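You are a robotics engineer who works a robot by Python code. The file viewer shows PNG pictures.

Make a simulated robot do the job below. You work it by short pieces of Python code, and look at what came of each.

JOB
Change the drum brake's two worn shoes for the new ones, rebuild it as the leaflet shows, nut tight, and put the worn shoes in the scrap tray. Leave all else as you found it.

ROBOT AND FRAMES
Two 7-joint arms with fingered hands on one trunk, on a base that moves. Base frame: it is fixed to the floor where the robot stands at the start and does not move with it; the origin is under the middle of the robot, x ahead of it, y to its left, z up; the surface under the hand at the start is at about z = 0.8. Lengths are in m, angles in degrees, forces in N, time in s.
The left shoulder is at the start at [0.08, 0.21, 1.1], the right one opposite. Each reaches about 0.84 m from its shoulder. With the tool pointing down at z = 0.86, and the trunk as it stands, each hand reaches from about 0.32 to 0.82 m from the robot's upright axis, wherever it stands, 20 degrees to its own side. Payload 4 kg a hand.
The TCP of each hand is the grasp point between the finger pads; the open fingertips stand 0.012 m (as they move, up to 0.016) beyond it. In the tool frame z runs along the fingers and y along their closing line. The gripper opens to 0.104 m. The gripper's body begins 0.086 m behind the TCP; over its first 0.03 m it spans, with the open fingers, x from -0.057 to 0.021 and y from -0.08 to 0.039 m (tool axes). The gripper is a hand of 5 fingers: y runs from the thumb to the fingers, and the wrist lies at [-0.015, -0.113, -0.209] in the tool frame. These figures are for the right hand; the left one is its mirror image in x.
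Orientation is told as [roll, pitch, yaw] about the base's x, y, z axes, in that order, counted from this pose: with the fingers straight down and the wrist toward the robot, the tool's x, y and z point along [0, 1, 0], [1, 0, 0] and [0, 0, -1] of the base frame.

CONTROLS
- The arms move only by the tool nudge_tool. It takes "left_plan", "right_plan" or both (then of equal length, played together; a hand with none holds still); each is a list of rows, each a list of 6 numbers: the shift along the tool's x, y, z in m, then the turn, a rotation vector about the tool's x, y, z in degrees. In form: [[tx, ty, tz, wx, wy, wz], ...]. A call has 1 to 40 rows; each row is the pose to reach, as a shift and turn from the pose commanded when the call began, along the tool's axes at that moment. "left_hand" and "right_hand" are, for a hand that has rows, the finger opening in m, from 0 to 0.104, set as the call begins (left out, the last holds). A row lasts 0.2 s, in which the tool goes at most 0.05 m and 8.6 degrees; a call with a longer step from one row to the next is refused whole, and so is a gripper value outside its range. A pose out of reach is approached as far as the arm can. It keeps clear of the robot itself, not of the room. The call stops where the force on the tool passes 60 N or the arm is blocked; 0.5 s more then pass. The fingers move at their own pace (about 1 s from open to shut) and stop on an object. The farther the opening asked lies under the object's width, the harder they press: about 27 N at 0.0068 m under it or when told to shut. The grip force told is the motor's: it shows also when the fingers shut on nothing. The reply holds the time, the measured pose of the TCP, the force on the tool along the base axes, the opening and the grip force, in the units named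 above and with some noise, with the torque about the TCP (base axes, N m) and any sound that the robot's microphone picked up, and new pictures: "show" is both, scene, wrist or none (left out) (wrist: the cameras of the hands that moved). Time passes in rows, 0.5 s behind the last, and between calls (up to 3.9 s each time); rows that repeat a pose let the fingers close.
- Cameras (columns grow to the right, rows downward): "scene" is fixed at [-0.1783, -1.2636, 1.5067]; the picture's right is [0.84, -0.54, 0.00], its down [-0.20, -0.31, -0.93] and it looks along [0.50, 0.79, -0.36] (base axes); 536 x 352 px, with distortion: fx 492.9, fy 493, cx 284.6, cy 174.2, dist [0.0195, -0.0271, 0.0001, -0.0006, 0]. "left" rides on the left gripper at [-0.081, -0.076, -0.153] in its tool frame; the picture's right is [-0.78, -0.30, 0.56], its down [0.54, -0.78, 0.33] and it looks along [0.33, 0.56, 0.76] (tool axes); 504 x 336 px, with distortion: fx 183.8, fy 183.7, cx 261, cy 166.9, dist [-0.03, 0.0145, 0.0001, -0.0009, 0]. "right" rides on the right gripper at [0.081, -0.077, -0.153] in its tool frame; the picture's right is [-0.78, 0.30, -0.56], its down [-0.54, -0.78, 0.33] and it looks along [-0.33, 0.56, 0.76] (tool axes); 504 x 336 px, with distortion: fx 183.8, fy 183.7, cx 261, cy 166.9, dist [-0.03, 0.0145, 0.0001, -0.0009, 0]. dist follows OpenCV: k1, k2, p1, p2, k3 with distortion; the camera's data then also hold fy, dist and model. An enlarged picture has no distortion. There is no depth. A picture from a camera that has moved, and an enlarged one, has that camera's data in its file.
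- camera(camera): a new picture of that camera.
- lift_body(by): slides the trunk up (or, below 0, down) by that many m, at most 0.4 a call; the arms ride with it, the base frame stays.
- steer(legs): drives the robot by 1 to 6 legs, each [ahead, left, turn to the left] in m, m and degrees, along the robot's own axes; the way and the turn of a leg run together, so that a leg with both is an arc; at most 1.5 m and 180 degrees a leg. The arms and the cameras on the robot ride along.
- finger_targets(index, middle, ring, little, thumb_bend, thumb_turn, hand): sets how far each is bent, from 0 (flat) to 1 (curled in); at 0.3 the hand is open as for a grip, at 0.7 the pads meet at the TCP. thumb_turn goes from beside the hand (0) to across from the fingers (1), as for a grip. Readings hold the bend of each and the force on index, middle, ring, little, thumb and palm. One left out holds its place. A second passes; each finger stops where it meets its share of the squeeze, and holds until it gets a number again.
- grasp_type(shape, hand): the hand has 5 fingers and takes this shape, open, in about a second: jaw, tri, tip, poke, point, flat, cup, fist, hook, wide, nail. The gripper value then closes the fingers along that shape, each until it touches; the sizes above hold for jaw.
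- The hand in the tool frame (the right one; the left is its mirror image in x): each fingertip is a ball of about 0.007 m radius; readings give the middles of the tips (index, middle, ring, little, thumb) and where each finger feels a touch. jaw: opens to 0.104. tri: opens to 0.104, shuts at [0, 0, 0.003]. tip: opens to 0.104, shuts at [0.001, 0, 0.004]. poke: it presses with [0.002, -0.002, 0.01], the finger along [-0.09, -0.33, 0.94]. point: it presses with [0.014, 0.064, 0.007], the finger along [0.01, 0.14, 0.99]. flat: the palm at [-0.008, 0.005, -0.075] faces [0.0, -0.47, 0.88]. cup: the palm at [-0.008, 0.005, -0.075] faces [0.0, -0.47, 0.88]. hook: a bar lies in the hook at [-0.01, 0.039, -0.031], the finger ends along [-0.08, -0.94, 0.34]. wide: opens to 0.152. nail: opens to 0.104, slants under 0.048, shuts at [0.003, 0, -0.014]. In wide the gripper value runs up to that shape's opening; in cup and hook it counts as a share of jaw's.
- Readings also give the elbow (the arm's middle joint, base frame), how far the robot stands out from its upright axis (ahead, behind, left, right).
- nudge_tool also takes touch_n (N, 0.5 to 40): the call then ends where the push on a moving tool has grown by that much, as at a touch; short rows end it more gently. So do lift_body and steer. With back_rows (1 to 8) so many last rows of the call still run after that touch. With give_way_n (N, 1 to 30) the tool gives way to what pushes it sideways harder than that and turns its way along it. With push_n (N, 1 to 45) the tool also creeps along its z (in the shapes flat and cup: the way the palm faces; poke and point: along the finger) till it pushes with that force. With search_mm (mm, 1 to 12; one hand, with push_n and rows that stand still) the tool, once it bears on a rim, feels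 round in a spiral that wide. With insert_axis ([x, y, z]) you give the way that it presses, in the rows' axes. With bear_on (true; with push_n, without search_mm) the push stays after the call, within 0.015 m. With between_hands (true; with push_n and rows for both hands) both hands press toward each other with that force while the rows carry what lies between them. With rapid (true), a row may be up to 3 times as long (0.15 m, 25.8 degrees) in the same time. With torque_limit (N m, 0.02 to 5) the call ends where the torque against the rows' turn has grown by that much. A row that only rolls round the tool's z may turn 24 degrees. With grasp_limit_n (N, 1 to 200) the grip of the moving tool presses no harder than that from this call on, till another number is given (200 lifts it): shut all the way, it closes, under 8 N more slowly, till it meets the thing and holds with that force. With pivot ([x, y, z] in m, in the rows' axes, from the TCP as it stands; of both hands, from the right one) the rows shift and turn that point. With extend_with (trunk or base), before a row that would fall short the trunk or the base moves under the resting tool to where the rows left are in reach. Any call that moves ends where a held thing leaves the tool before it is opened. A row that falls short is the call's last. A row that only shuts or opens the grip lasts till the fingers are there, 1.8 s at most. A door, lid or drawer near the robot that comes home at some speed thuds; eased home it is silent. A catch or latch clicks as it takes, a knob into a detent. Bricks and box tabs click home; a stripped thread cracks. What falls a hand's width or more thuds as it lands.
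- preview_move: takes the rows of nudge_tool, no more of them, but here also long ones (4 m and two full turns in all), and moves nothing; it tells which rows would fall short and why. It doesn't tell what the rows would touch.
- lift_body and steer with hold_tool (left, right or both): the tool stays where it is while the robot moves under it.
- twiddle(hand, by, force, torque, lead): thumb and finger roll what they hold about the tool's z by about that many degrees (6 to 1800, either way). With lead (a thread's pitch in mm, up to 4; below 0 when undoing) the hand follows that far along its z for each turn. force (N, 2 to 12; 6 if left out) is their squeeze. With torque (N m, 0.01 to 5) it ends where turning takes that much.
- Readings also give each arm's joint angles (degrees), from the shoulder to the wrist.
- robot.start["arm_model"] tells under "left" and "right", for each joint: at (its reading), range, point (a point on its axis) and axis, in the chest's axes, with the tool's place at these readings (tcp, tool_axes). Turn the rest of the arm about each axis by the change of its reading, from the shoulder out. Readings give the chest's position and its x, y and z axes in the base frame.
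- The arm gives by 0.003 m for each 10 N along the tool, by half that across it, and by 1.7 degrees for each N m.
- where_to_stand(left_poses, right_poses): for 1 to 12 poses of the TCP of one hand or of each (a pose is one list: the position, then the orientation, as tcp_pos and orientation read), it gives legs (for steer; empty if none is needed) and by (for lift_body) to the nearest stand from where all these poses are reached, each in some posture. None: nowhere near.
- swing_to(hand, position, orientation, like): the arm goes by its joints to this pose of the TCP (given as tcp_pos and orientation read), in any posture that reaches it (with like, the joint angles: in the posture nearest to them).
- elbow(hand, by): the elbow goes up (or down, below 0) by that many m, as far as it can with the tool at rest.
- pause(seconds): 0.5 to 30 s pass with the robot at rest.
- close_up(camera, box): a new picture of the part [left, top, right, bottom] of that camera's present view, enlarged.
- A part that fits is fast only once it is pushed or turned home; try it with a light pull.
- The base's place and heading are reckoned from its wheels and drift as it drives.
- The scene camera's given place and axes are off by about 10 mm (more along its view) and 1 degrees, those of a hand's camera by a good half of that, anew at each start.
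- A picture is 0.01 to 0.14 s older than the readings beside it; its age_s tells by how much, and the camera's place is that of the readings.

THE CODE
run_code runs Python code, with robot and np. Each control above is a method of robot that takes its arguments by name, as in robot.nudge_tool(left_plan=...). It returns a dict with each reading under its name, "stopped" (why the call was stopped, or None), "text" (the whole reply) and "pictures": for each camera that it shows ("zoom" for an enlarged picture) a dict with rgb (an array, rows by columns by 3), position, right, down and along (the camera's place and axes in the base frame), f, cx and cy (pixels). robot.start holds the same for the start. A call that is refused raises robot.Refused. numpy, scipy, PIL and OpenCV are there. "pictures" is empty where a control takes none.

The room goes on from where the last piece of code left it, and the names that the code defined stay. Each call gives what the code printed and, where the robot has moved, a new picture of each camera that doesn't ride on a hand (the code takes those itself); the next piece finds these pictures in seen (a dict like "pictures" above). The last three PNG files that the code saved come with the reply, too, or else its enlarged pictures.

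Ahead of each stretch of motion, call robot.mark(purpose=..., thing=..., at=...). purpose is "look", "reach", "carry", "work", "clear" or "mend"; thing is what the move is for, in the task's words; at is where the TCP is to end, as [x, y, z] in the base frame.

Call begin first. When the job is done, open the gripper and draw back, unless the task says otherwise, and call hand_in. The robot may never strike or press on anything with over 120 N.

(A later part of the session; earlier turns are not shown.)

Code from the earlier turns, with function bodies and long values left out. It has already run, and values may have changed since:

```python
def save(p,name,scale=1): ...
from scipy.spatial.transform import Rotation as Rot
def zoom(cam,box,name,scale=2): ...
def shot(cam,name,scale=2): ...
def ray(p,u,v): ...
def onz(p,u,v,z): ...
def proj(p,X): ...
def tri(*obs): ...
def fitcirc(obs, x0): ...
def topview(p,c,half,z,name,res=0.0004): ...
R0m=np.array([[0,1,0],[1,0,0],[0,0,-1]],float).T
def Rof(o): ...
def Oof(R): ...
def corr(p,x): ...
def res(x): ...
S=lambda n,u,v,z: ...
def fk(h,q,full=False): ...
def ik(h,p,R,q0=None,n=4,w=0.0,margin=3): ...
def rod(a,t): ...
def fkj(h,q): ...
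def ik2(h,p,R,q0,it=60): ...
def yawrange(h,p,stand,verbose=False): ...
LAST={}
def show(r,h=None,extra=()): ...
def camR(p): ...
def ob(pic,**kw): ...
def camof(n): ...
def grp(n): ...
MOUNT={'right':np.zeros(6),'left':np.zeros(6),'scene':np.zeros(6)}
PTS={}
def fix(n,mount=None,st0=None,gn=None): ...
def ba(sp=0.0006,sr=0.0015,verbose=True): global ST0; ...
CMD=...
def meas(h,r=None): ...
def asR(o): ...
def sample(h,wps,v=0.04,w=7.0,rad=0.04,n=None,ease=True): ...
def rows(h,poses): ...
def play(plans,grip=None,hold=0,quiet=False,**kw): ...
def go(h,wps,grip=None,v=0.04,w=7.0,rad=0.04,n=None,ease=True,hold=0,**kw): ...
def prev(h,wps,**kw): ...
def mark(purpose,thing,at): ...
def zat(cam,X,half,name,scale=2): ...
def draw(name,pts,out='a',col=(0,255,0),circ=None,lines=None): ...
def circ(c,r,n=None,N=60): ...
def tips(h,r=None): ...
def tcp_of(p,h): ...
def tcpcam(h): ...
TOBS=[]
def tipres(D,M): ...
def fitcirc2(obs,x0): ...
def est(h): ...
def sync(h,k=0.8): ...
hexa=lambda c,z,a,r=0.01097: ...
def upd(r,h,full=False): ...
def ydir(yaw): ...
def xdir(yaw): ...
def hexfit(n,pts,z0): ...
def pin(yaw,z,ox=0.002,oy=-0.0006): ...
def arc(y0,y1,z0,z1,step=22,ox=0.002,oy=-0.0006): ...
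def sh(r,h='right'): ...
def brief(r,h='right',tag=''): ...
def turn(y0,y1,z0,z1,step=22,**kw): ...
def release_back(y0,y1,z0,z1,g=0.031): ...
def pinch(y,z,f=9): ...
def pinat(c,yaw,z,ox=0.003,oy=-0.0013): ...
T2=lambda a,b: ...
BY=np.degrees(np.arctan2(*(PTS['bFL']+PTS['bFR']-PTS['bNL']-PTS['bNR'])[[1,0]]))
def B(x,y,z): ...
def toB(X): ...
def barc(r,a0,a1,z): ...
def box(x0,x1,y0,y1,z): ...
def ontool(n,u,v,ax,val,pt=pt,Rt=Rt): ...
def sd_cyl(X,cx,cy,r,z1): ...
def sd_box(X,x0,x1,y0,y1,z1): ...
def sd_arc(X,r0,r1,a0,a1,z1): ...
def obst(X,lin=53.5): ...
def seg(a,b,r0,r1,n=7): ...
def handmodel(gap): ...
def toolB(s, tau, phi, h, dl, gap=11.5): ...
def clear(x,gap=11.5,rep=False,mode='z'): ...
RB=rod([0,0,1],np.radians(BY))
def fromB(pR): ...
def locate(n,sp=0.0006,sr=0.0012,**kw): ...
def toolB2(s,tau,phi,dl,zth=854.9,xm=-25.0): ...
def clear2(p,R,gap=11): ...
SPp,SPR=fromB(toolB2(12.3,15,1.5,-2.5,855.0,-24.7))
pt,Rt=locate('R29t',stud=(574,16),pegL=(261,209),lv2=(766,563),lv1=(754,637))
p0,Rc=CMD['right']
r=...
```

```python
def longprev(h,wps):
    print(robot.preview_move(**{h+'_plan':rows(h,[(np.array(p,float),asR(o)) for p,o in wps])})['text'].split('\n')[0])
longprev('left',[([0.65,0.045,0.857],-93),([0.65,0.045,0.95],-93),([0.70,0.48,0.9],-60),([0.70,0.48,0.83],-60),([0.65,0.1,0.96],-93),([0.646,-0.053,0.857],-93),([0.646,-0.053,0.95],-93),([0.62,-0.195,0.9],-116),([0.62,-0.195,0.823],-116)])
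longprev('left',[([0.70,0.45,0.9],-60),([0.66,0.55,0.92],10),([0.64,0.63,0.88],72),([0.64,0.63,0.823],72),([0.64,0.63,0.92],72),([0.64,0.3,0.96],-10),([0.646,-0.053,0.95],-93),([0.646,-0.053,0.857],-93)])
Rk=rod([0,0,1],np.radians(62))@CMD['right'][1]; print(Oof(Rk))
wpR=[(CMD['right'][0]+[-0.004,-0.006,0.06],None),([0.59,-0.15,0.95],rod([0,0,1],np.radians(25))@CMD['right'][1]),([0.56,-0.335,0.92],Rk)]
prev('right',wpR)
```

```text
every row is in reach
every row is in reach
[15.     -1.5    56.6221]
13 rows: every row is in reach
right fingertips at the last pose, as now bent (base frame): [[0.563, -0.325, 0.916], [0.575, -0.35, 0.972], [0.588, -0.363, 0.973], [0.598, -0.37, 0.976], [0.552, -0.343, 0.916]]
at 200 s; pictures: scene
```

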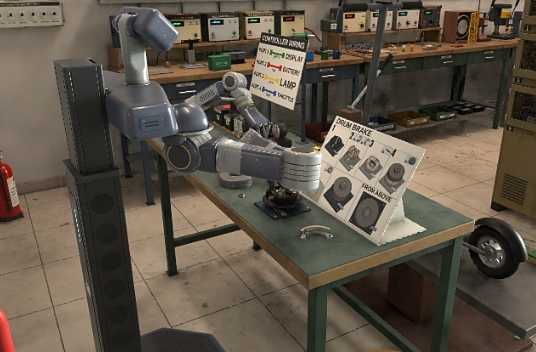

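```python
def trimodel(gap):
    d=(gap-13)/2; out={}
    for nm,x0,x1 in(('index',-8.8,-10),('middle',8.6,7.5)):
        out[nm]=np.r_[seg([x0,13+d,4.2],[x0,22+d*0.8,-9],6.9,6.9),seg([x0,22+d*.8,-9],[x1,31+d*.5,-32],7,7.7),seg([x1,31+d*.5,-32],[x1,27,-72],7.7,8.5)]
    out['thumb']=np.r_[seg([0,-14.7-d,3.2],[0,-23.5-d*.8,-17],8.2,8.7),seg([0,-23.5-d*.8,-17],[0,-36.5-d*.4,-52],8.7,11),seg([0,-36.5-d*.4,-52],[-3,-33,-90],12,16),seg([-5.5,-13.3-d,10.8],[5.5,-13.3-d,10.8],0.8,0.8,3)]
    out['fold']=np.r_[seg([27,0,-37],[28,23,-39],7,7.5),seg([41,-6.5,-46],[43,14.4,-42],6.5,7)]
    return out
def shoegrasp(theta,thumb_in,pitch=0,roll=0,z=857.8,r=50.2):
    # pose in the brake frame (mm); pitch>0 leans the hand's top outward
    yaw=theta if thumb_in else theta+180
    ph=pitch if thumb_in else -pitch
    R=Rot.from_euler('z',yaw,degrees=True).as_matrix()@Rot.from_euler('y',ph,degrees=True).as_matrix()@Rot.from_euler('x',roll,degrees=True).as_matrix()@R0m
    c=np.array([r*np.cos(np.radians(theta)),r*np.sin(np.radians(theta)),z-3.6])
    return c-R@np.array([0,0,3.6]),R
def clear3(p,R,gap,lin=53.5):
    out={}
    for nm,S in trimodel(gap).items():
        X=S[:,:3]@R.T+p; ob_=obst(X,lin); ob_['web']=sd_arc(X,35,48,10,176,845); ob_['collar']=np.minimum(sd_cyl(X,-25,29,4.8,850.5),sd_cyl(X,-25,-29,4.8,850.5))
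        for k,v in ob_.items(): out[nm+'-'+k]=round(float((v-S[:,3]).min()),1)
    return {k:v for k,v in out.items() if v<5},(p+R@np.array([0,-12,3.2])).round(1),(p+R@np.array([0,11,4.2])).round(1)
print('L',clear3(*shoegrasp(90,False,0,0,857.5,49.5),16))
for pitch,roll in((0,0),(6,0),(9,0),(6,8),(0,14)):
    print('R',pitch,roll,clear3(*shoegrasp(-90,True,pitch,roll,856.8,49.5),16))
```

```text
L ({'index-rim': 3.0, 'index-web': 1.4, 'middle-rim': 3.1, 'middle-web': 1.4, 'thumb-lin': 4.0}, array([  0. ,  61.5, 854.3]), array([  0. ,  38.5, 853.3]))
R 0 0 ({'index-lin': 4.2, 'middle-lin': 4.2, 'thumb-stud': -2.7, 'thumb-rim': 4.5, 'thumb-web': 0.2}, array([  0. , -37.5, 853.6]), array([  0. , -60.5, 852.6]))
R 6 0 ({'index-lin': 4.1, 'middle-lin': 4.0, 'thumb-stud': 3.9, 'thumb-rim': 4.4, 'thumb-web': 1.8}, array([  0. , -37.6, 854.9]), array([  0. , -60.4, 851.5]))
R 9 0 ({'index-lin': 3.9, 'middle-lin': 3.9, 'thumb-rim': 4.2, 'thumb-web': 2.7}, array([  0. , -37.7, 855.5]), array([  0. , -60.3, 850.9]))
R 6 8 ({'index-lin': 3.9, 'middle-lin': 4.2, 'thumb-stud': 4.9, 'thumb-rim': 4.4, 'thumb-web': 1.2}, array([ -0.1, -37.6, 854.8]), array([  0.1, -60.4, 851.5]))
R 0 14 ({'index-lin': 4.1, 'middle-lin': 4.2, 'thumb-stud': 1.3, 'thumb-rim': 4.5, 'thumb-web': -0.7}, array([ -0.1, -37.5, 853.6]), array([  0.1, -60.5, 852.6]))
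at 200 s; pictures: none, as the robot has not moved
```

```python
GLp,GLR=fromB(shoegrasp(90,False,3,0,857.5,49.5))
pr=sample('right',wpR,rad=0.02,v=0.03)
pl=[tuple(CMD['left'])]*6+sample('left',[(GLp+[0,0.012,0.075],GLR),(GLp+[0,0,0.025],GLR)],rad=0.02,v=0.025)
print(len(pr),len(pl))
mark('reach','worn shoe',GLp)
r=play({'right':pr,'left':pl},{'left':0.017}); print(r['left_fingertips']); sync('left'); sync('right')
zoom('left',[215,140,325,260],'L31t'); zat('right',B(0,0,0.86),42,'R31b'); zoom('right',[215,150,305,250],'R31t')
```

```text
15 15
t 204.0 stopped: None
  right pos [0.5577, -0.3353, 0.9201] ori [15.2, -1.6, 56.4] F [-0.7, -0.7, -0.1] M [0.0, -0.01, 0.01] gap 0.0085 grip 5.1 ff [3.9, 0.0, 0.0, 0.0, 4.0, 0.0]
  + right_touch [[0.0013, 0.0047, 0.0049], None, None, None, [0.0003, -0.0046, 0.0036]]
  + left joints allow a turn about the tool's z of [140.0, -200.0]
  + right joints allow a turn about the tool's z of [90.0, -60.0]
    meas-cmd mm [-2.3 -0.3  0.1] deg [ 0.19  0.11 -0.22] q [91.6, 80.5, -75.3, 79.4, 119.4, -99.1, -58.4] chest z 1.1014
t 204.0 stopped: None
  left pos [0.6494, 0.0455, 0.8846] ori [0.0, -2.7, -92.4] F [-0.4, 0.3, -0.2] M [0.01, -0.01, 0.02] gap 0.0166 grip 0.1 ff [0.1, 0.0, 0.0, 0.1, 0.0, 0.0]
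  + right_touch [[0.0013, 0.0047, 0.0049], None, None, None, [0.0003, -0.0046, 0.0036]]
  + left joints allow a turn about the tool's z of [140.0, -200.0]
  + right joints allow a turn about the tool's z of [90.0, -60.0]
    meas-cmd mm [-1.6 -1.4  2.1] deg [ 0.3  -0.01  0.48] q [21.9, 68.1, -68.7, 88.7, 87.8, -75.5, -32.9] chest z 1.1014
[[-0.0089, 0.0156, 0.0037], [0.0084, 0.0166, 0.0041], [0.0255, -0.0068, -0.0548], [0.0354, -0.008, -0.0618], [-0.0001, -0.0169, 0.0036]]
  est left [0.6504 0.0447 0.8829] [ -0.07  -2.65 -92.45]
  est right [ 0.5568 -0.3359  0.9183] [15.16 -1.58 56.39]
at 204 s; pictures: scene, L31t.png, R31b.png, R31t.png
```

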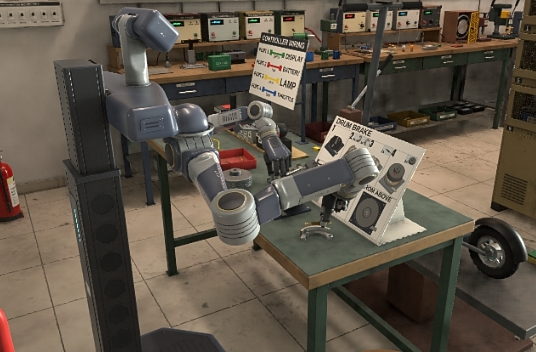

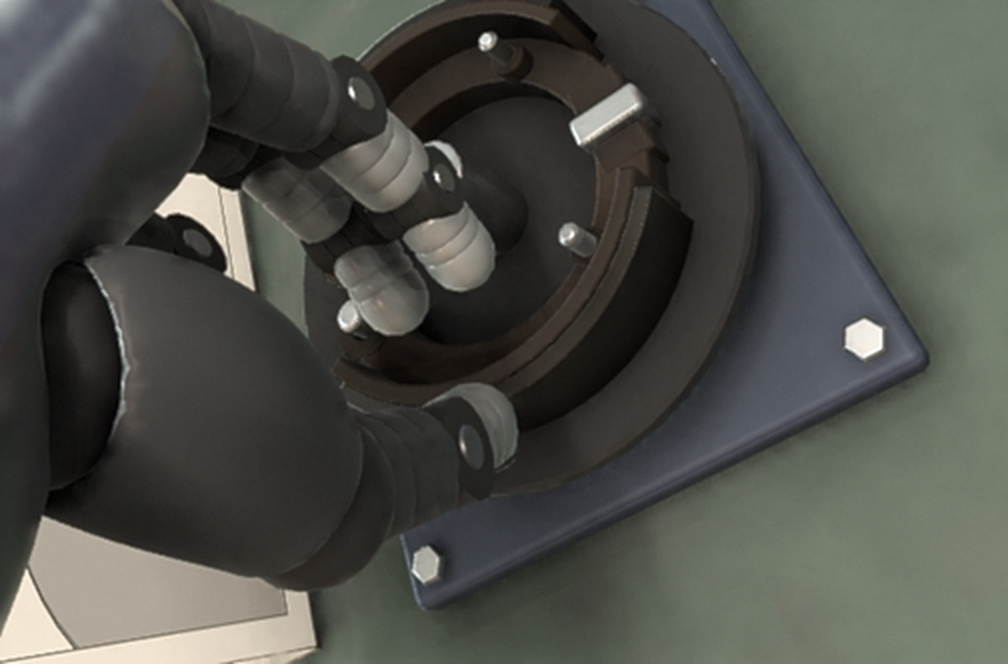

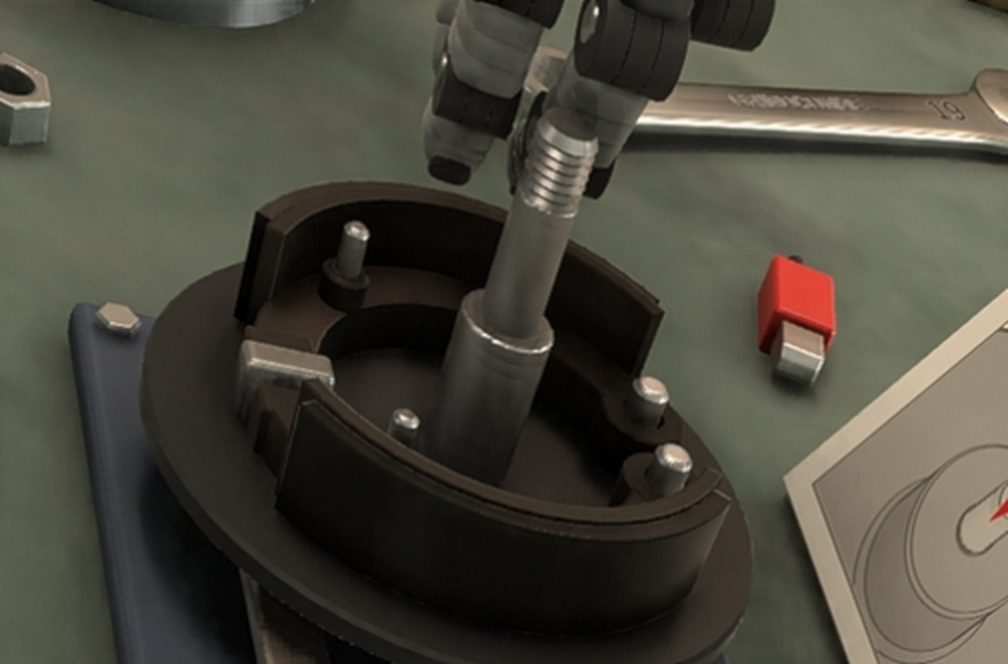

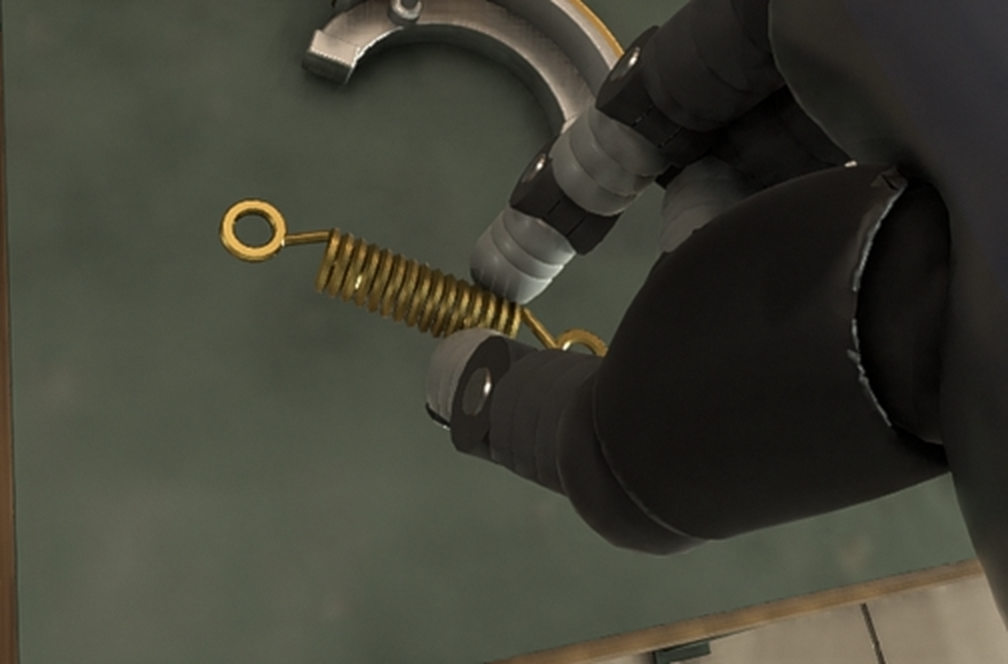

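```python
ob('L31t',pegR=(487,41),pegL=(569,233),bNL=(864,339),bFL=(427,564),leaf=(319,649))
ob('R31b',stud=(571,124),pegL=(356,229),pegR=(405,416),ancL=(652,386),ancR=(674,455),bNL=(118,316),leaf=(783,480),red1=(774,256),red2=(832,276))
TOBS.append(('L31t',LAST['left_fingertips'][0],461,258,4)); TOBS.append(('L31t',LAST['left_fingertips'][1],395,301,4))
ba(sp=0.0006,sr=0.001,verbose=False); print(PTS['stud'],MOUNT)
pt,Rt=locate('L31t',pegR=(487,41),pegL=(569,233),bNL=(864,339),bFL=(427,564),leaf=(319,649))
CMD['left']=[pt.copy(),Rt.copy()]
r=go('left',[(GLp+[0,0,0.012],GLR),(GLp,GLR)],v=0.004,rad=0.003,touch_n=3); sh(r,'left')
zoom('left',[215,140,325,260],'L32t')
```

```text
[ 0.6484 -0.0029  0.9021] {'right': array([ 0.    ,  0.0042, -0.0087,  0.0092,  0.0011, -0.0025]), 'left': array([ 0.0014, -0.0025, -0.0053,  0.0019,  0.0058,  0.0052]), 'scene': array([-0.0005, -0.0078,  0.0265, -0.005 ,  0.0173,  0.0059])}
locate L31t tcp [0.6504 0.0456 0.8818] [ -0.09  -2.57 -92.51] res [ 1.2  0.1  0.6  1.8  1.  -0.4 -0.   1.1 -2.  -1.7]
t 205.7 stopped: stopped in row 6 (left hand): the force on the tool changed by as much as was asked; the commanded pose now lies on the row's line, as far along as the tool got
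  left pos [0.6521, 0.0481, 0.8728] ori [0.1, -3.3, -92.8] F [0.7, 1.3, -0.3] M [-0.02, -0.02, 0.05] gap 0.0165 grip 0.1 ff [0.1, 0.8, 0.0, 0.0, 0.0, 0.0]
  + left_touch [None, [0.003, 0.049, -0.0279], None, None, None]
  + right_touch [[0.0005, 0.0043, 0.0049], None, None, None, [0.0, -0.0052, 0.0041]]
  + left joints allow a turn about the tool's z of [140.0, -190.0]
  + stopped in row 6 (left hand) the force on the tool changed by as much as was asked; the commanded pose now lies on the row's line, as far along as the tool got
    meas-cmd mm [0. 0. 0.] deg [-0.3  -0.08  0.08] q [22.6, 66.2, -69.1, 88.1, 87.3, -74.8, -35.2] chest z 1.1013
    tips [-0.0089, 0.0156, 0.0037] [-0.0001, -0.0169, 0.0036] touch [None, [0.003, 0.049, -0.0279], None, None, None] meanF None
at 206 s; pictures: scene, L32t.png
```

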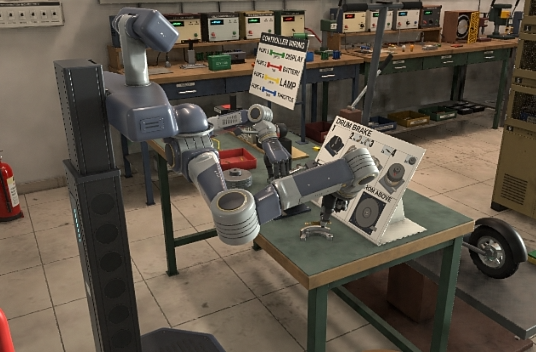

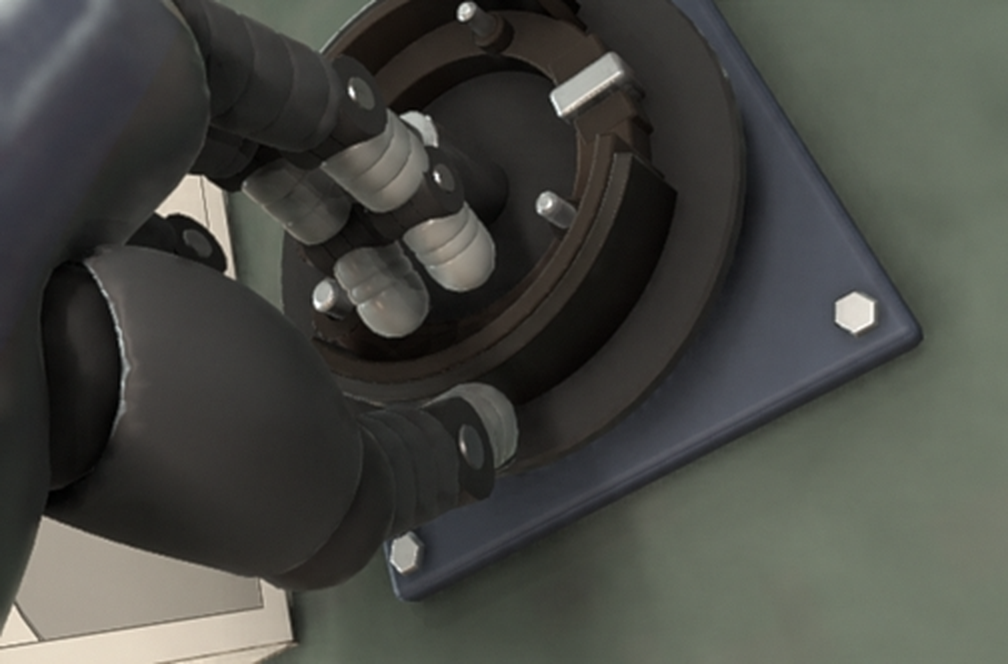

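```python
def trimodel(gap):
    d=(gap-13)/2; out={}
    out['index']=np.r_[seg([-8.8,13+d,4.2],[-8.8,22+d*0.8,-9],6.9,6.9),seg([-8.8,22+d*.8,-9],[-8.5,31+d*.5,-32],7,7.7),seg([-8.5,31+d*.5,-32],[-8,27,-72],7.7,8.5)]
    out['middle']=np.r_[seg([8.6,13+d,4.2],[8.6,26+d*0.8,-7],6.9,7.2),seg([8.6,26+d*.8,-7],[8.6,42.5+d*.5,-33],7.2,8.5),seg([8.6,42.5+d*.5,-33],[8.6,29,-76],8.5,8.5)]
    out['thumb']=np.r_[seg([0,-14.7-d,3.2],[0,-23.5-d*.8,-17],8.2,8.7),seg([0,-23.5-d*.8,-17],[0,-36.5-d*.4,-52],8.7,11),seg([0,-36.5-d*.4,-52],[-3,-33,-90],12,16),seg([-5.5,-13.3-d,10.8],[5.5,-13.3-d,10.8],0.8,0.8,3)]
    out['fold']=np.r_[seg([27,0,-37],[28,28,-39],7,7.5),seg([41,-6.5,-46],[43,14.4,-42],6.5,7)]
    return out
def shoegrasp(theta,thumb_in,pitch=0,roll=0,z=857.8,r=50.2,obl=0):
    yaw=(theta if thumb_in else theta+180)+obl
    ph=pitch if thumb_in else -pitch
    R=Rot.from_euler('z',yaw,degrees=True).as_matrix()@Rot.from_euler('y',ph,degrees=True).as_matrix()@Rot.from_euler('x',roll,degrees=True).as_matrix()@R0m
    c=np.array([r*np.cos(np.radians(theta)),r*np.sin(np.radians(theta)),z-3.6])
    return c-R@np.array([0,0,3.6]),R
for pitch,obl in((3,0),(3,10),(5,10),(5,12),(6,14)):
    print(pitch,obl,[clear3(*shoegrasp(88,False,pitch,0,z,49.5,obl),16.5)[0] for z in(857,865,872)])
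GLp,GLR=fromB(shoegrasp(88,False,5,0,856.8,49.5,12))
sync('left',0.8); p0=CMD['left'][0].copy()
mark('mend','worn shoe',GLp)
r=go('left',[(np.r_[GLp[:2],0.875],GLR)],v=0.003,w=4,ease=False)
mark('reach','worn shoe',GLp)
r=go('left',[(GLp,GLR)],v=0.004,ease=False,touch_n=3); sh(r,'left')
zoom('left',[215,140,325,260],'L33t'); zat('right',B(0,0,0.87),42,'R33b')
```

```text
3 0 [{'index-rim': 3.3, 'index-web': 1.7, 'middle-stud': -2.7, 'middle-rim': 3.3, 'middle-web': 1.7, 'thumb-lin': 4.2}, {'index-rim': 3.8, 'middle-stud': -2.7, 'middle-rim': 3.8, 'thumb-lin': 4.7}, {'middle-stud': -0.7}]
3 10 [{'index-web': 1.7, 'middle-stud': 4.2, 'middle-rim': 1.0, 'middle-web': 1.7, 'thumb-lin': 4.1}, {'middle-stud': 4.2, 'middle-rim': 1.7, 'thumb-lin': 4.5}, {}]
5 10 [{'index-web': 2.2, 'middle-stud': 4.8, 'middle-rim': 1.0, 'middle-web': 2.2, 'thumb-lin': 4.0}, {'middle-stud': 4.8, 'middle-rim': 1.9, 'thumb-lin': 4.4}, {}]
5 12 [{'index-web': 2.3, 'middle-rim': 0.5, 'middle-lin': 4.5, 'middle-web': 2.2, 'thumb-lin': 4.0}, {'middle-rim': 1.4, 'thumb-lin': 4.3}, {}]
6 14 [{'index-web': 2.6, 'middle-rim': -0.0, 'middle-lin': 4.0, 'middle-web': 2.4, 'thumb-lin': 3.8}, {'middle-rim': 1.1, 'thumb-lin': 4.1}, {}]
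  est left [0.6529 0.0472 0.8714] [ -0.03  -3.27 -92.73]
t 207.3 stopped: None
  left pos [0.6514, 0.0483, 0.8755] ori [0.1, -5.1, -83.5] F [-0.8, -0.3, 0.4] M [0.0, 0.01, -0.02] gap 0.0166 grip 0.1 ff [0.0, 0.0, 0.0, 0.0, 0.1, 0.1]
  + right_touch [[0.0011, 0.0054, 0.005], None, None, None, [0.001, -0.0053, 0.0047]]
  + left joints allow a turn about the tool's z of [150.0, -180.0]
    meas-cmd mm [-1.2  1.4  0.5] deg [-0.09 -0.11 -0.61] q [25.6, 64.2, -69.9, 94.2, 80.7, -71.1, -24.0] chest z 1.1014
t 208.7 stopped: None
  left pos [0.6512, 0.0481, 0.8568] ori [0.1, -5.1, -83.5] F [-0.7, -0.4, -0.2] M [0.02, -0.02, 0.0] gap 0.0166 grip 0.1 ff [0.0, 0.2, 0.0, 0.0, 0.0, 0.0]
  + right_touch [[0.0005, 0.0055, 0.004], None, None, None, [0.0004, -0.0055, 0.004]]
  + left joints allow a turn about the tool's z of [150.0, -180.0]
    meas-cmd mm [-1.4  1.2  0. ] deg [-0.09 -0.11 -0.61] q [26.1, 61.9, -71.4, 93.7, 79.1, -69.7, -25.6] chest z 1.1014
    tips [-0.0089, 0.0156, 0.0037] [-0.0001, -0.0169, 0.0036] touch None meanF None
at 209 s; pictures: scene, L33t.png, R33b.png
```

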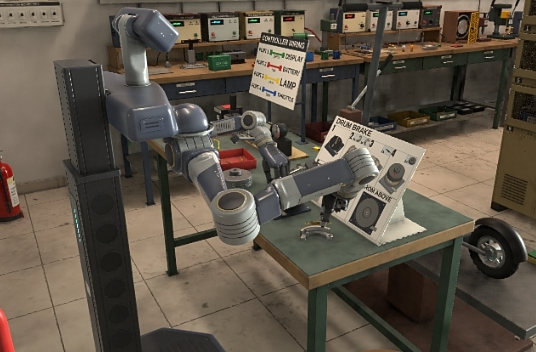

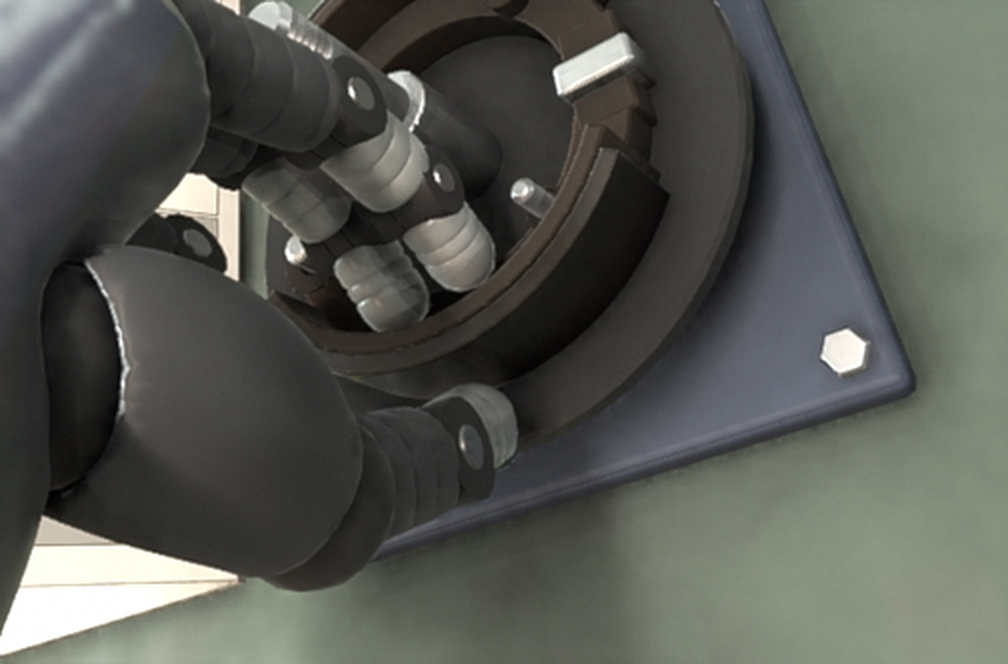

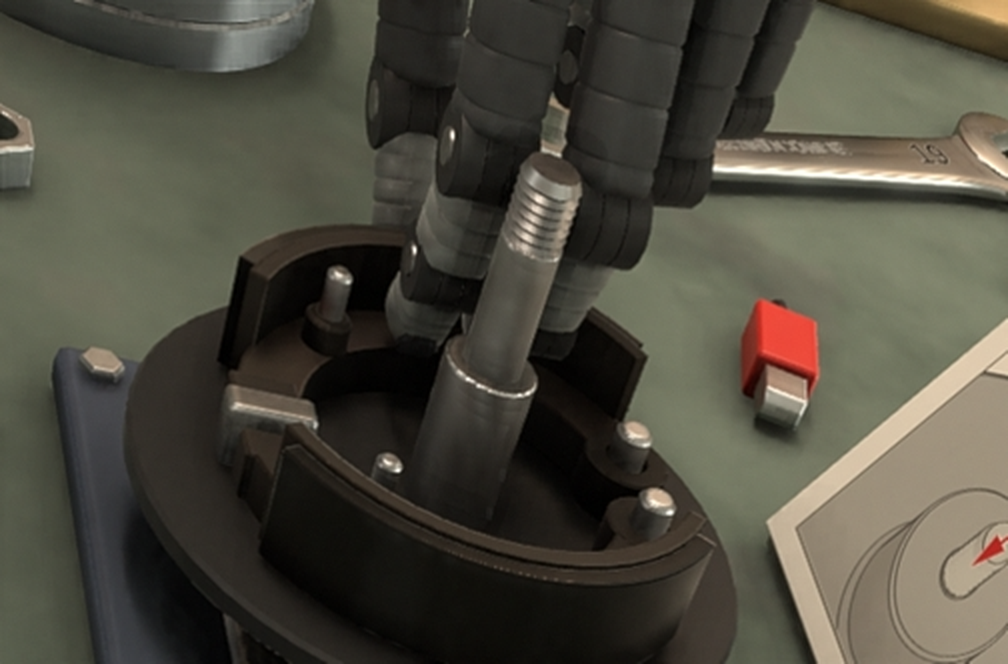

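```python
r=play({'left':[tuple(CMD['left'])]},{'left':0.0},hold=5,grasp_limit_n=12); sh(r,'left'); print(r['left_fingertips'])
zoom('left',[215,140,325,260],'L34t')
p0=CMD['left'][0].copy(); mark('work','worn shoe',p0+[0,0,0.022])
r=go('left',[(p0+[0,0,0.022],None)],v=0.003,ease=False,touch_n=5); sh(r,'left'); print(r['left_fingertips'])
zoom('left',[215,140,325,260],'L35t'); zat('right',B(0,0,0.87),42,'R35b')
```

```text
t 211.1 stopped: None
  left pos [0.6511, 0.0483, 0.8573] ori [0.1, -5.2, -83.6] F [0.0, 0.1, 1.3] M [-0.03, 0.01, -0.02] gap 0.0039 grip 12.2 ff [7.0, 6.1, 0.1, 0.0, 11.9, 0.1]
  + left_mean force [-0.15, -0.01, 1.07]
  + left_touch [[-0.0082, 0.005, 0.0057], [0.0093, 0.0065, 0.0035], None, None, [0.0004, -0.0045, 0.0021]]
  + right_mean force [0.08, -0.19, -0.22]
  + right_touch [[0.001, 0.0045, 0.005], None, None, None, [0.0011, -0.0053, 0.0041]]
  + left joints allow a turn about the tool's z of [150.0, -180.0]
    meas-cmd mm [-1.5  1.4  0.5] deg [-0.19 -0.12 -0.71] q [26.1, 61.9, -71.3, 93.7, 79.2, -69.7, -25.7] chest z 1.1014
    tips [-0.0077, 0.0081, 0.0043] [0.0, -0.0091, 0.0029] touch [[-0.0082, 0.005, 0.0057], [0.0093, 0.0065, 0.0035], None, None, [0.0004, -0.0045, 0.0021]] meanF [-0.15, -0.01, 1.07]
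[[-0.0077, 0.0081, 0.0043], [0.0081, 0.0109, 0.0036], [0.0246, -0.0056, -0.0654], [0.0368, -0.0063, -0.0706], [0.0, -0.0091, 0.0029]]
t 213.2 stopped: None
  left pos [0.6521, 0.0499, 0.8784] ori [0.1, -5.1, -83.5] F [0.3, -0.2, -1.2] M [0.03, 0.0, 0.01] gap 0.0034 grip 11.8 ff [6.7, 5.7, 0.0, 0.0, 12.3, 0.1]
  + left_touch [[-0.009, 0.0045, 0.0041], [0.009, 0.0056, 0.0038], None, None, [-0.0018, -0.0049, 0.0046]]
  + right_touch [[-0.0006, 0.0065, 0.0053], None, None, None, [0.0, -0.0055, 0.0044]]
  + left joints allow a turn about the tool's z of [150.0, -180.0]
    meas-cmd mm [-0.5  3.  -0.4] deg [-0.09 -0.11 -0.61] q [25.5, 64.8, -69.8, 94.1, 81.2, -71.2, -23.8] chest z 1.1012
    tips [-0.0077, 0.0081, 0.0043] [-0.0015, -0.0106, 0.002] touch [[-0.009, 0.0045, 0.0041], [0.009, 0.0056, 0.0038], None, None, [-0.0018, -0.0049, 0.0046]] meanF None
[[-0.0077, 0.0081, 0.0043], [0.008, 0.0108, 0.0037], [0.0244, -0.0053, -0.066], [0.0368, -0.0063, -0.0706], [-0.0015, -0.0106, 0.002]]
at 213 s; pictures: scene, L34t.png, L35t.png, R35b.png
```

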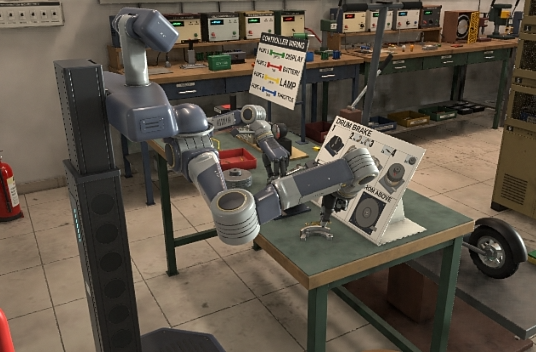

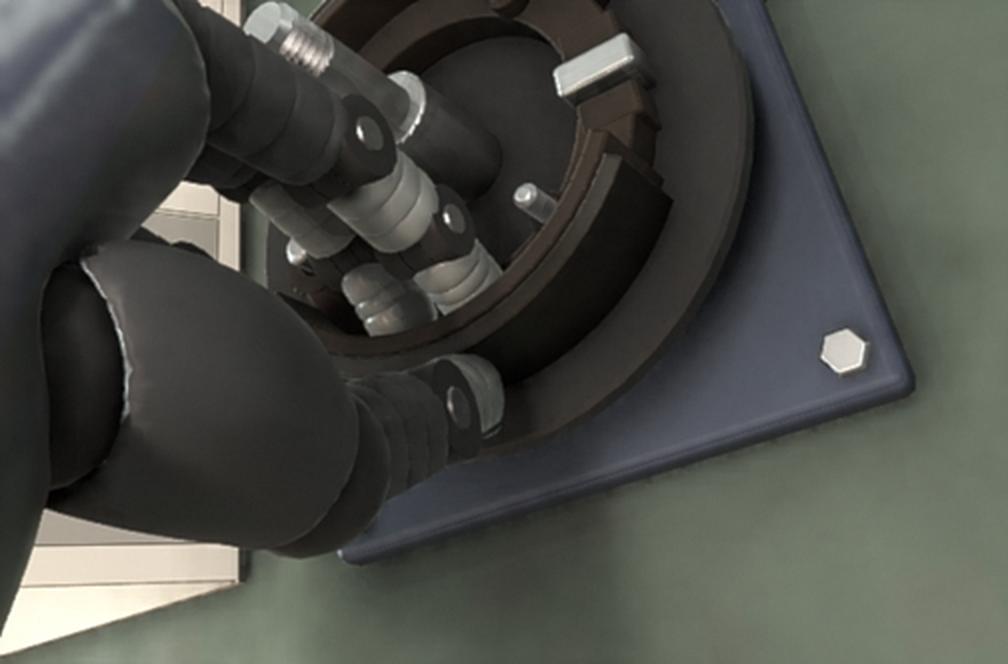

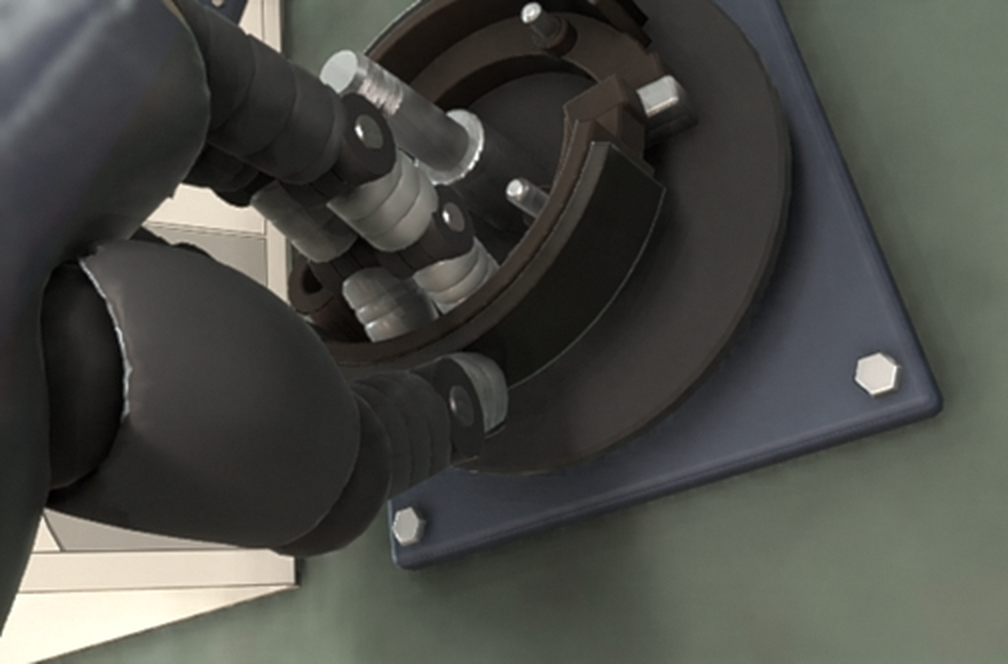

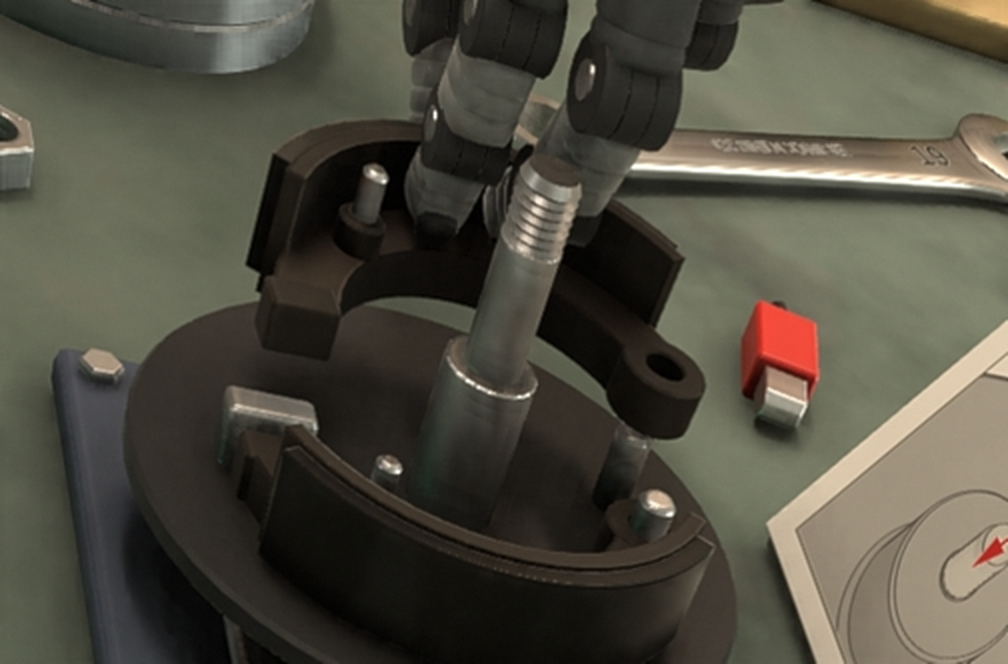

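```python
TC=np.array([0.7035,0.451,0]); TY=-9.5
def Rturn(R,d): return rod([0,0,1],np.radians(d))@R
R1_=Rturn(CMD['left'][1],TY-BY)
d1=TC+0.012*ydir(TY)+0.045*xdir(TY)
mark('carry','worn shoe',d1+[0,0,0.826])
p0=CMD['left'][0]
wp=[(p0+[0,0.03,0.05],None),([0.68,0.33,0.935],R1_),(d1+[0,-0.02,0.92],R1_),(d1+[0,0,0.885],R1_)]
prev('left',wp)
r=go('left',wp,rad=0.03); sh(r,'left'); sync('left')
zat('left',TC+[0,0,0.82],130,'L36b'); zat('scene',TC+[0,0,0.84],38,'S36'); shot('left','L36f')
```

```text
15 rows: every row is in reach
left fingertips at the last pose, as now bent (base frame): [[0.716, 0.486, 0.881], [0.732, 0.484, 0.881], [0.749, 0.505, 0.95], [0.761, 0.507, 0.953], [0.723, 0.504, 0.88]]
t 217.3 stopped: None
  left pos [0.7245, 0.4934, 0.8839] ori [0.3, -4.9, -89.6] F [-0.1, 0.1, -0.9] M [0.01, -0.03, 0.0] gap 0.0025 grip 11.6 ff [6.7, 5.7, 0.0, 0.0, 12.2, 0.0]
  + left_touch [[-0.009, 0.0049, 0.0035], [0.01, 0.006, 0.0041], None, None, [0.0006, -0.0046, 0.004]]
  + right_touch [[-0.0001, 0.0054, 0.0049], None, None, None, [0.0, -0.0053, 0.0042]]
  + left joints allow a turn about the tool's z of [20.0, -260.0]
    meas-cmd mm [ 1.7 -0.  -1.1] deg [ 0.1  -0.3  -0.07] q [52.8, 78.0, -59.8, 38.5, 100.7, -108.8, -99.2] chest z 1.1021
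    tips [-0.0077, 0.0081, 0.0043] [0.0, -0.0094, 0.0024] touch [[-0.009, 0.0049, 0.0035], [0.01, 0.006, 0.0041], None, None, [0.0006, -0.0046, 0.004]] meanF None
  est left [0.725  0.4935 0.8837] [  0.27  -4.96 -89.59]
at 217 s; pictures: scene, L36b.png, S36.png, L36f.png
```

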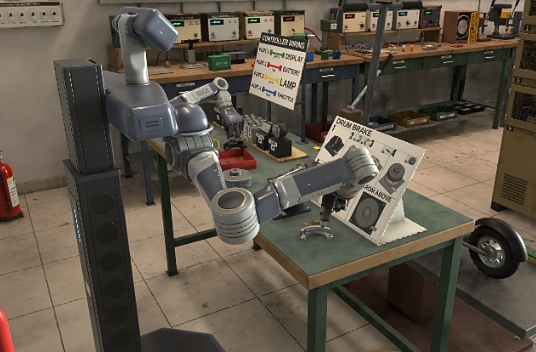

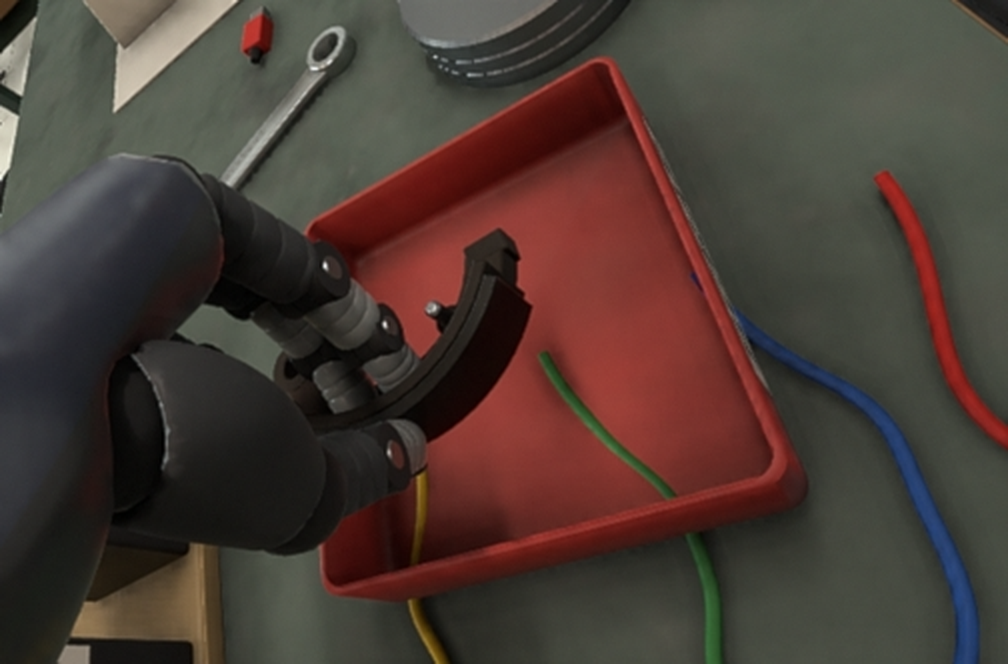

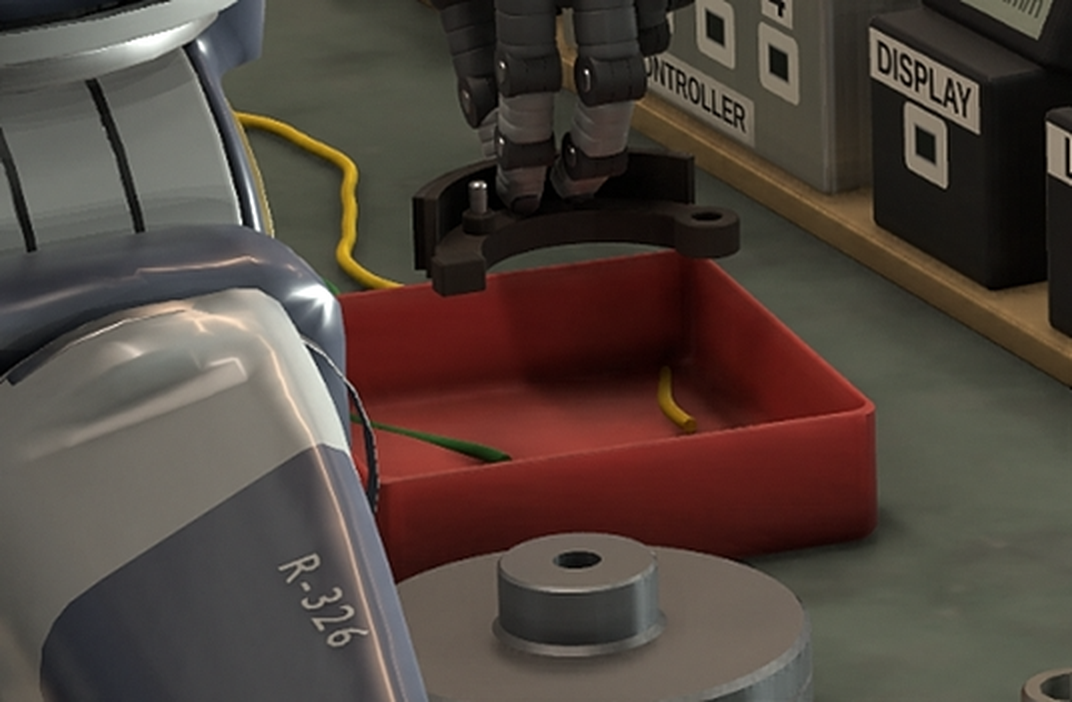

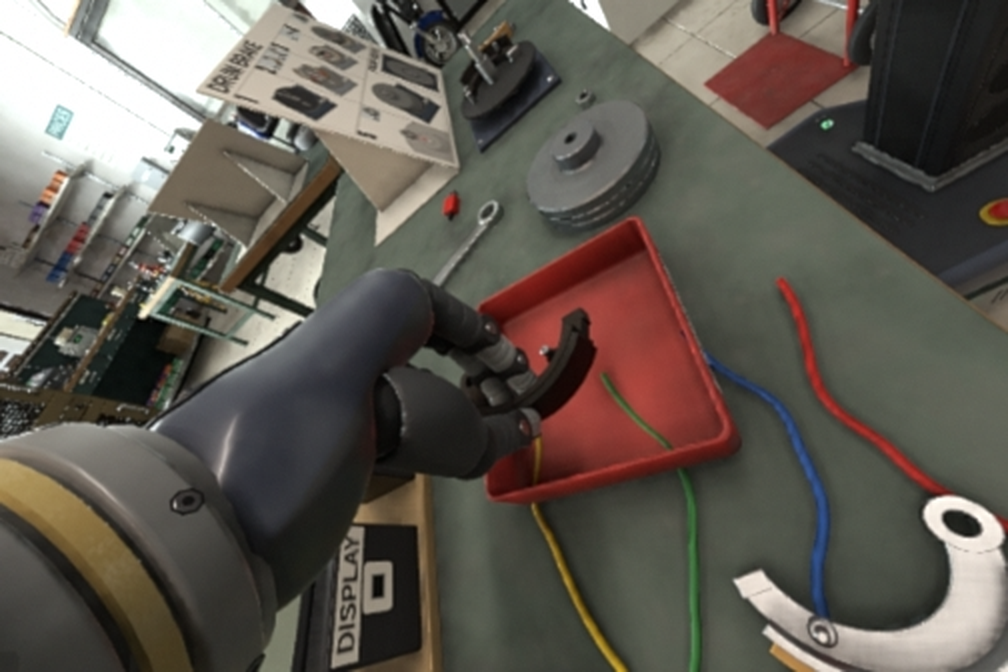

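```python
print(tri((fix('L36b'),310,228),(fix('S36'),872,405)),tri((fix('L36b'),322,590),(fix('S36'),700,250)))
cs=np.array([onz(fix('L36b'),u,v,0.838) for u,v in((606,58),(793,468),(322,592),(305,228))]); print(cs,cs.mean(0))
e=cs[3]-cs[0]+cs[2]-cs[1]; print(np.degrees(np.arctan2(e[1],e[0])),np.linalg.norm(e)/2,np.linalg.norm(cs[1]-cs[0]))
```

```text
(array([0.7625, 0.361 , 0.8383]), [0.0008, 0.0008]) (array([0.7922, 0.5122, 0.8376]), [0.0004, 0.0004])
[[0.6194 0.3859 0.838 ]
 [0.6442 0.5388 0.838 ]
 [0.7925 0.5128 0.838 ]
 [0.7645 0.3591 0.838 ]] [0.7052 0.4492 0.838 ]
-10.18841946511734 0.14901852404871532 0.15490689664165658
at 217 s; pictures: none, as the robot has not moved
```

```python
TC=np.array([0.7052,0.4492,0]); TY=-10.2
d1=TC+0.012*ydir(TY)+0.044*xdir(TY)
r=go('left',[(d1+[0,0,0.836],None)],v=0.015)
r=go('left',[(d1+[0,0,0.818],None)],v=0.003,ease=False,touch_n=3); sh(r,'left'); sync('left',1)
zoom('left',[215,140,325,260],'L37t')
for pitch,obl in((0,12),(2,12),(0,15)):
    print(pitch,obl,[clear3(*shoegrasp(-90,True,pitch,0,z,49.3,obl),15)[0] for z in(857.2,865,872)])
```

```text
t 218.8 stopped: None
  left pos [0.724, 0.4925, 0.8377] ori [0.2, -4.9, -89.6] F [-1.2, -0.6, -0.5] M [0.0, -0.03, 0.0] gap 0.0028 grip 11.5 ff [6.7, 6.0, 0.0, 0.1, 12.5, 0.0]
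  + left_touch [[-0.0085, 0.003, 0.0048], [0.0096, 0.0059, 0.0044], None, None, [0.0003, -0.0049, 0.0039]]
  + right_touch [[-0.0003, 0.005, 0.0048], None, None, None, [0.0003, -0.005, 0.0055]]
  + left joints allow a turn about the tool's z of [20.0, -270.0]
    meas-cmd mm [-0.8  2.1  1.7] deg [ 0.07  0.02 -0.03] q [52.7, 73.8, -62.4, 37.5, 99.3, -104.8, -103.1] chest z 1.1031
t 220.7 stopped: stopped in row 7 (left hand): the force on the tool changed by as much as was asked; the commanded pose now lies on the row's line, as far along as the tool got
  left pos [0.7238, 0.4912, 0.8261] ori [0.2, -4.9, -89.6] F [-0.1, -0.3, -0.9] M [0.04, 0.01, 0.0] gap 0.0033 grip 12.0 ff [7.0, 6.1, 0.0, 0.1, 12.9, 0.1]
  + left_touch [[-0.0089, 0.0032, 0.0041], [0.0105, 0.0063, 0.0043], None, None, [-0.0003, -0.0051, 0.0039]]
  + right_touch [[0.0002, 0.0058, 0.0052], None, None, None, [0.0002, -0.0047, 0.0037]]
  + left joints allow a turn about the tool's z of [30.0, -270.0]
  + stopped in row 7 (left hand) the force on the tool changed by as much as was asked; the commanded pose now lies on the row's line, as far along as the tool got
    meas-cmd mm [0. 0. 0.] deg [ 0.07  0.02 -0.03] q [52.4, 72.8, -62.3, 36.6, 98.5, -104.1, -104.2] chest z 1.1031
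    tips [-0.0077, 0.0081, 0.0043] [0.0009, -0.0107, 0.0036] touch [[-0.0089, 0.0032, 0.0041], [0.0105, 0.0063, 0.0043], None, None, [-0.0003, -0.0051, 0.0039]] meanF None
  est left [0.724  0.4905 0.8249] [  0.28  -4.95 -89.6 ]
0 12 [{'index-lin': 4.7, 'middle-lin': 1.8, 'thumb-stud': -0.3, 'thumb-rim': 3.7, 'thumb-web': 0.6}, {'middle-lin': 2.4, 'thumb-stud': 2.8, 'thumb-rim': 4.2}, {}]
2 12 [{'index-lin': 4.6, 'middle-lin': 1.8, 'thumb-stud': 1.7, 'thumb-rim': 3.7, 'thumb-web': 1.1}, {'middle-lin': 2.3, 'thumb-stud': 4.4, 'thumb-rim': 4.3}, {}]
0 15 [{'index-lin': 4.9, 'middle-rim': 4.9, 'middle-lin': 1.4, 'thumb-stud': 0.9, 'thumb-rim': 3.4, 'thumb-web': 0.6}, {'middle-lin': 2.0, 'thumb-stud': 3.8, 'thumb-rim': 3.9}, {}]
at 221 s; pictures: scene, L37t.png
```

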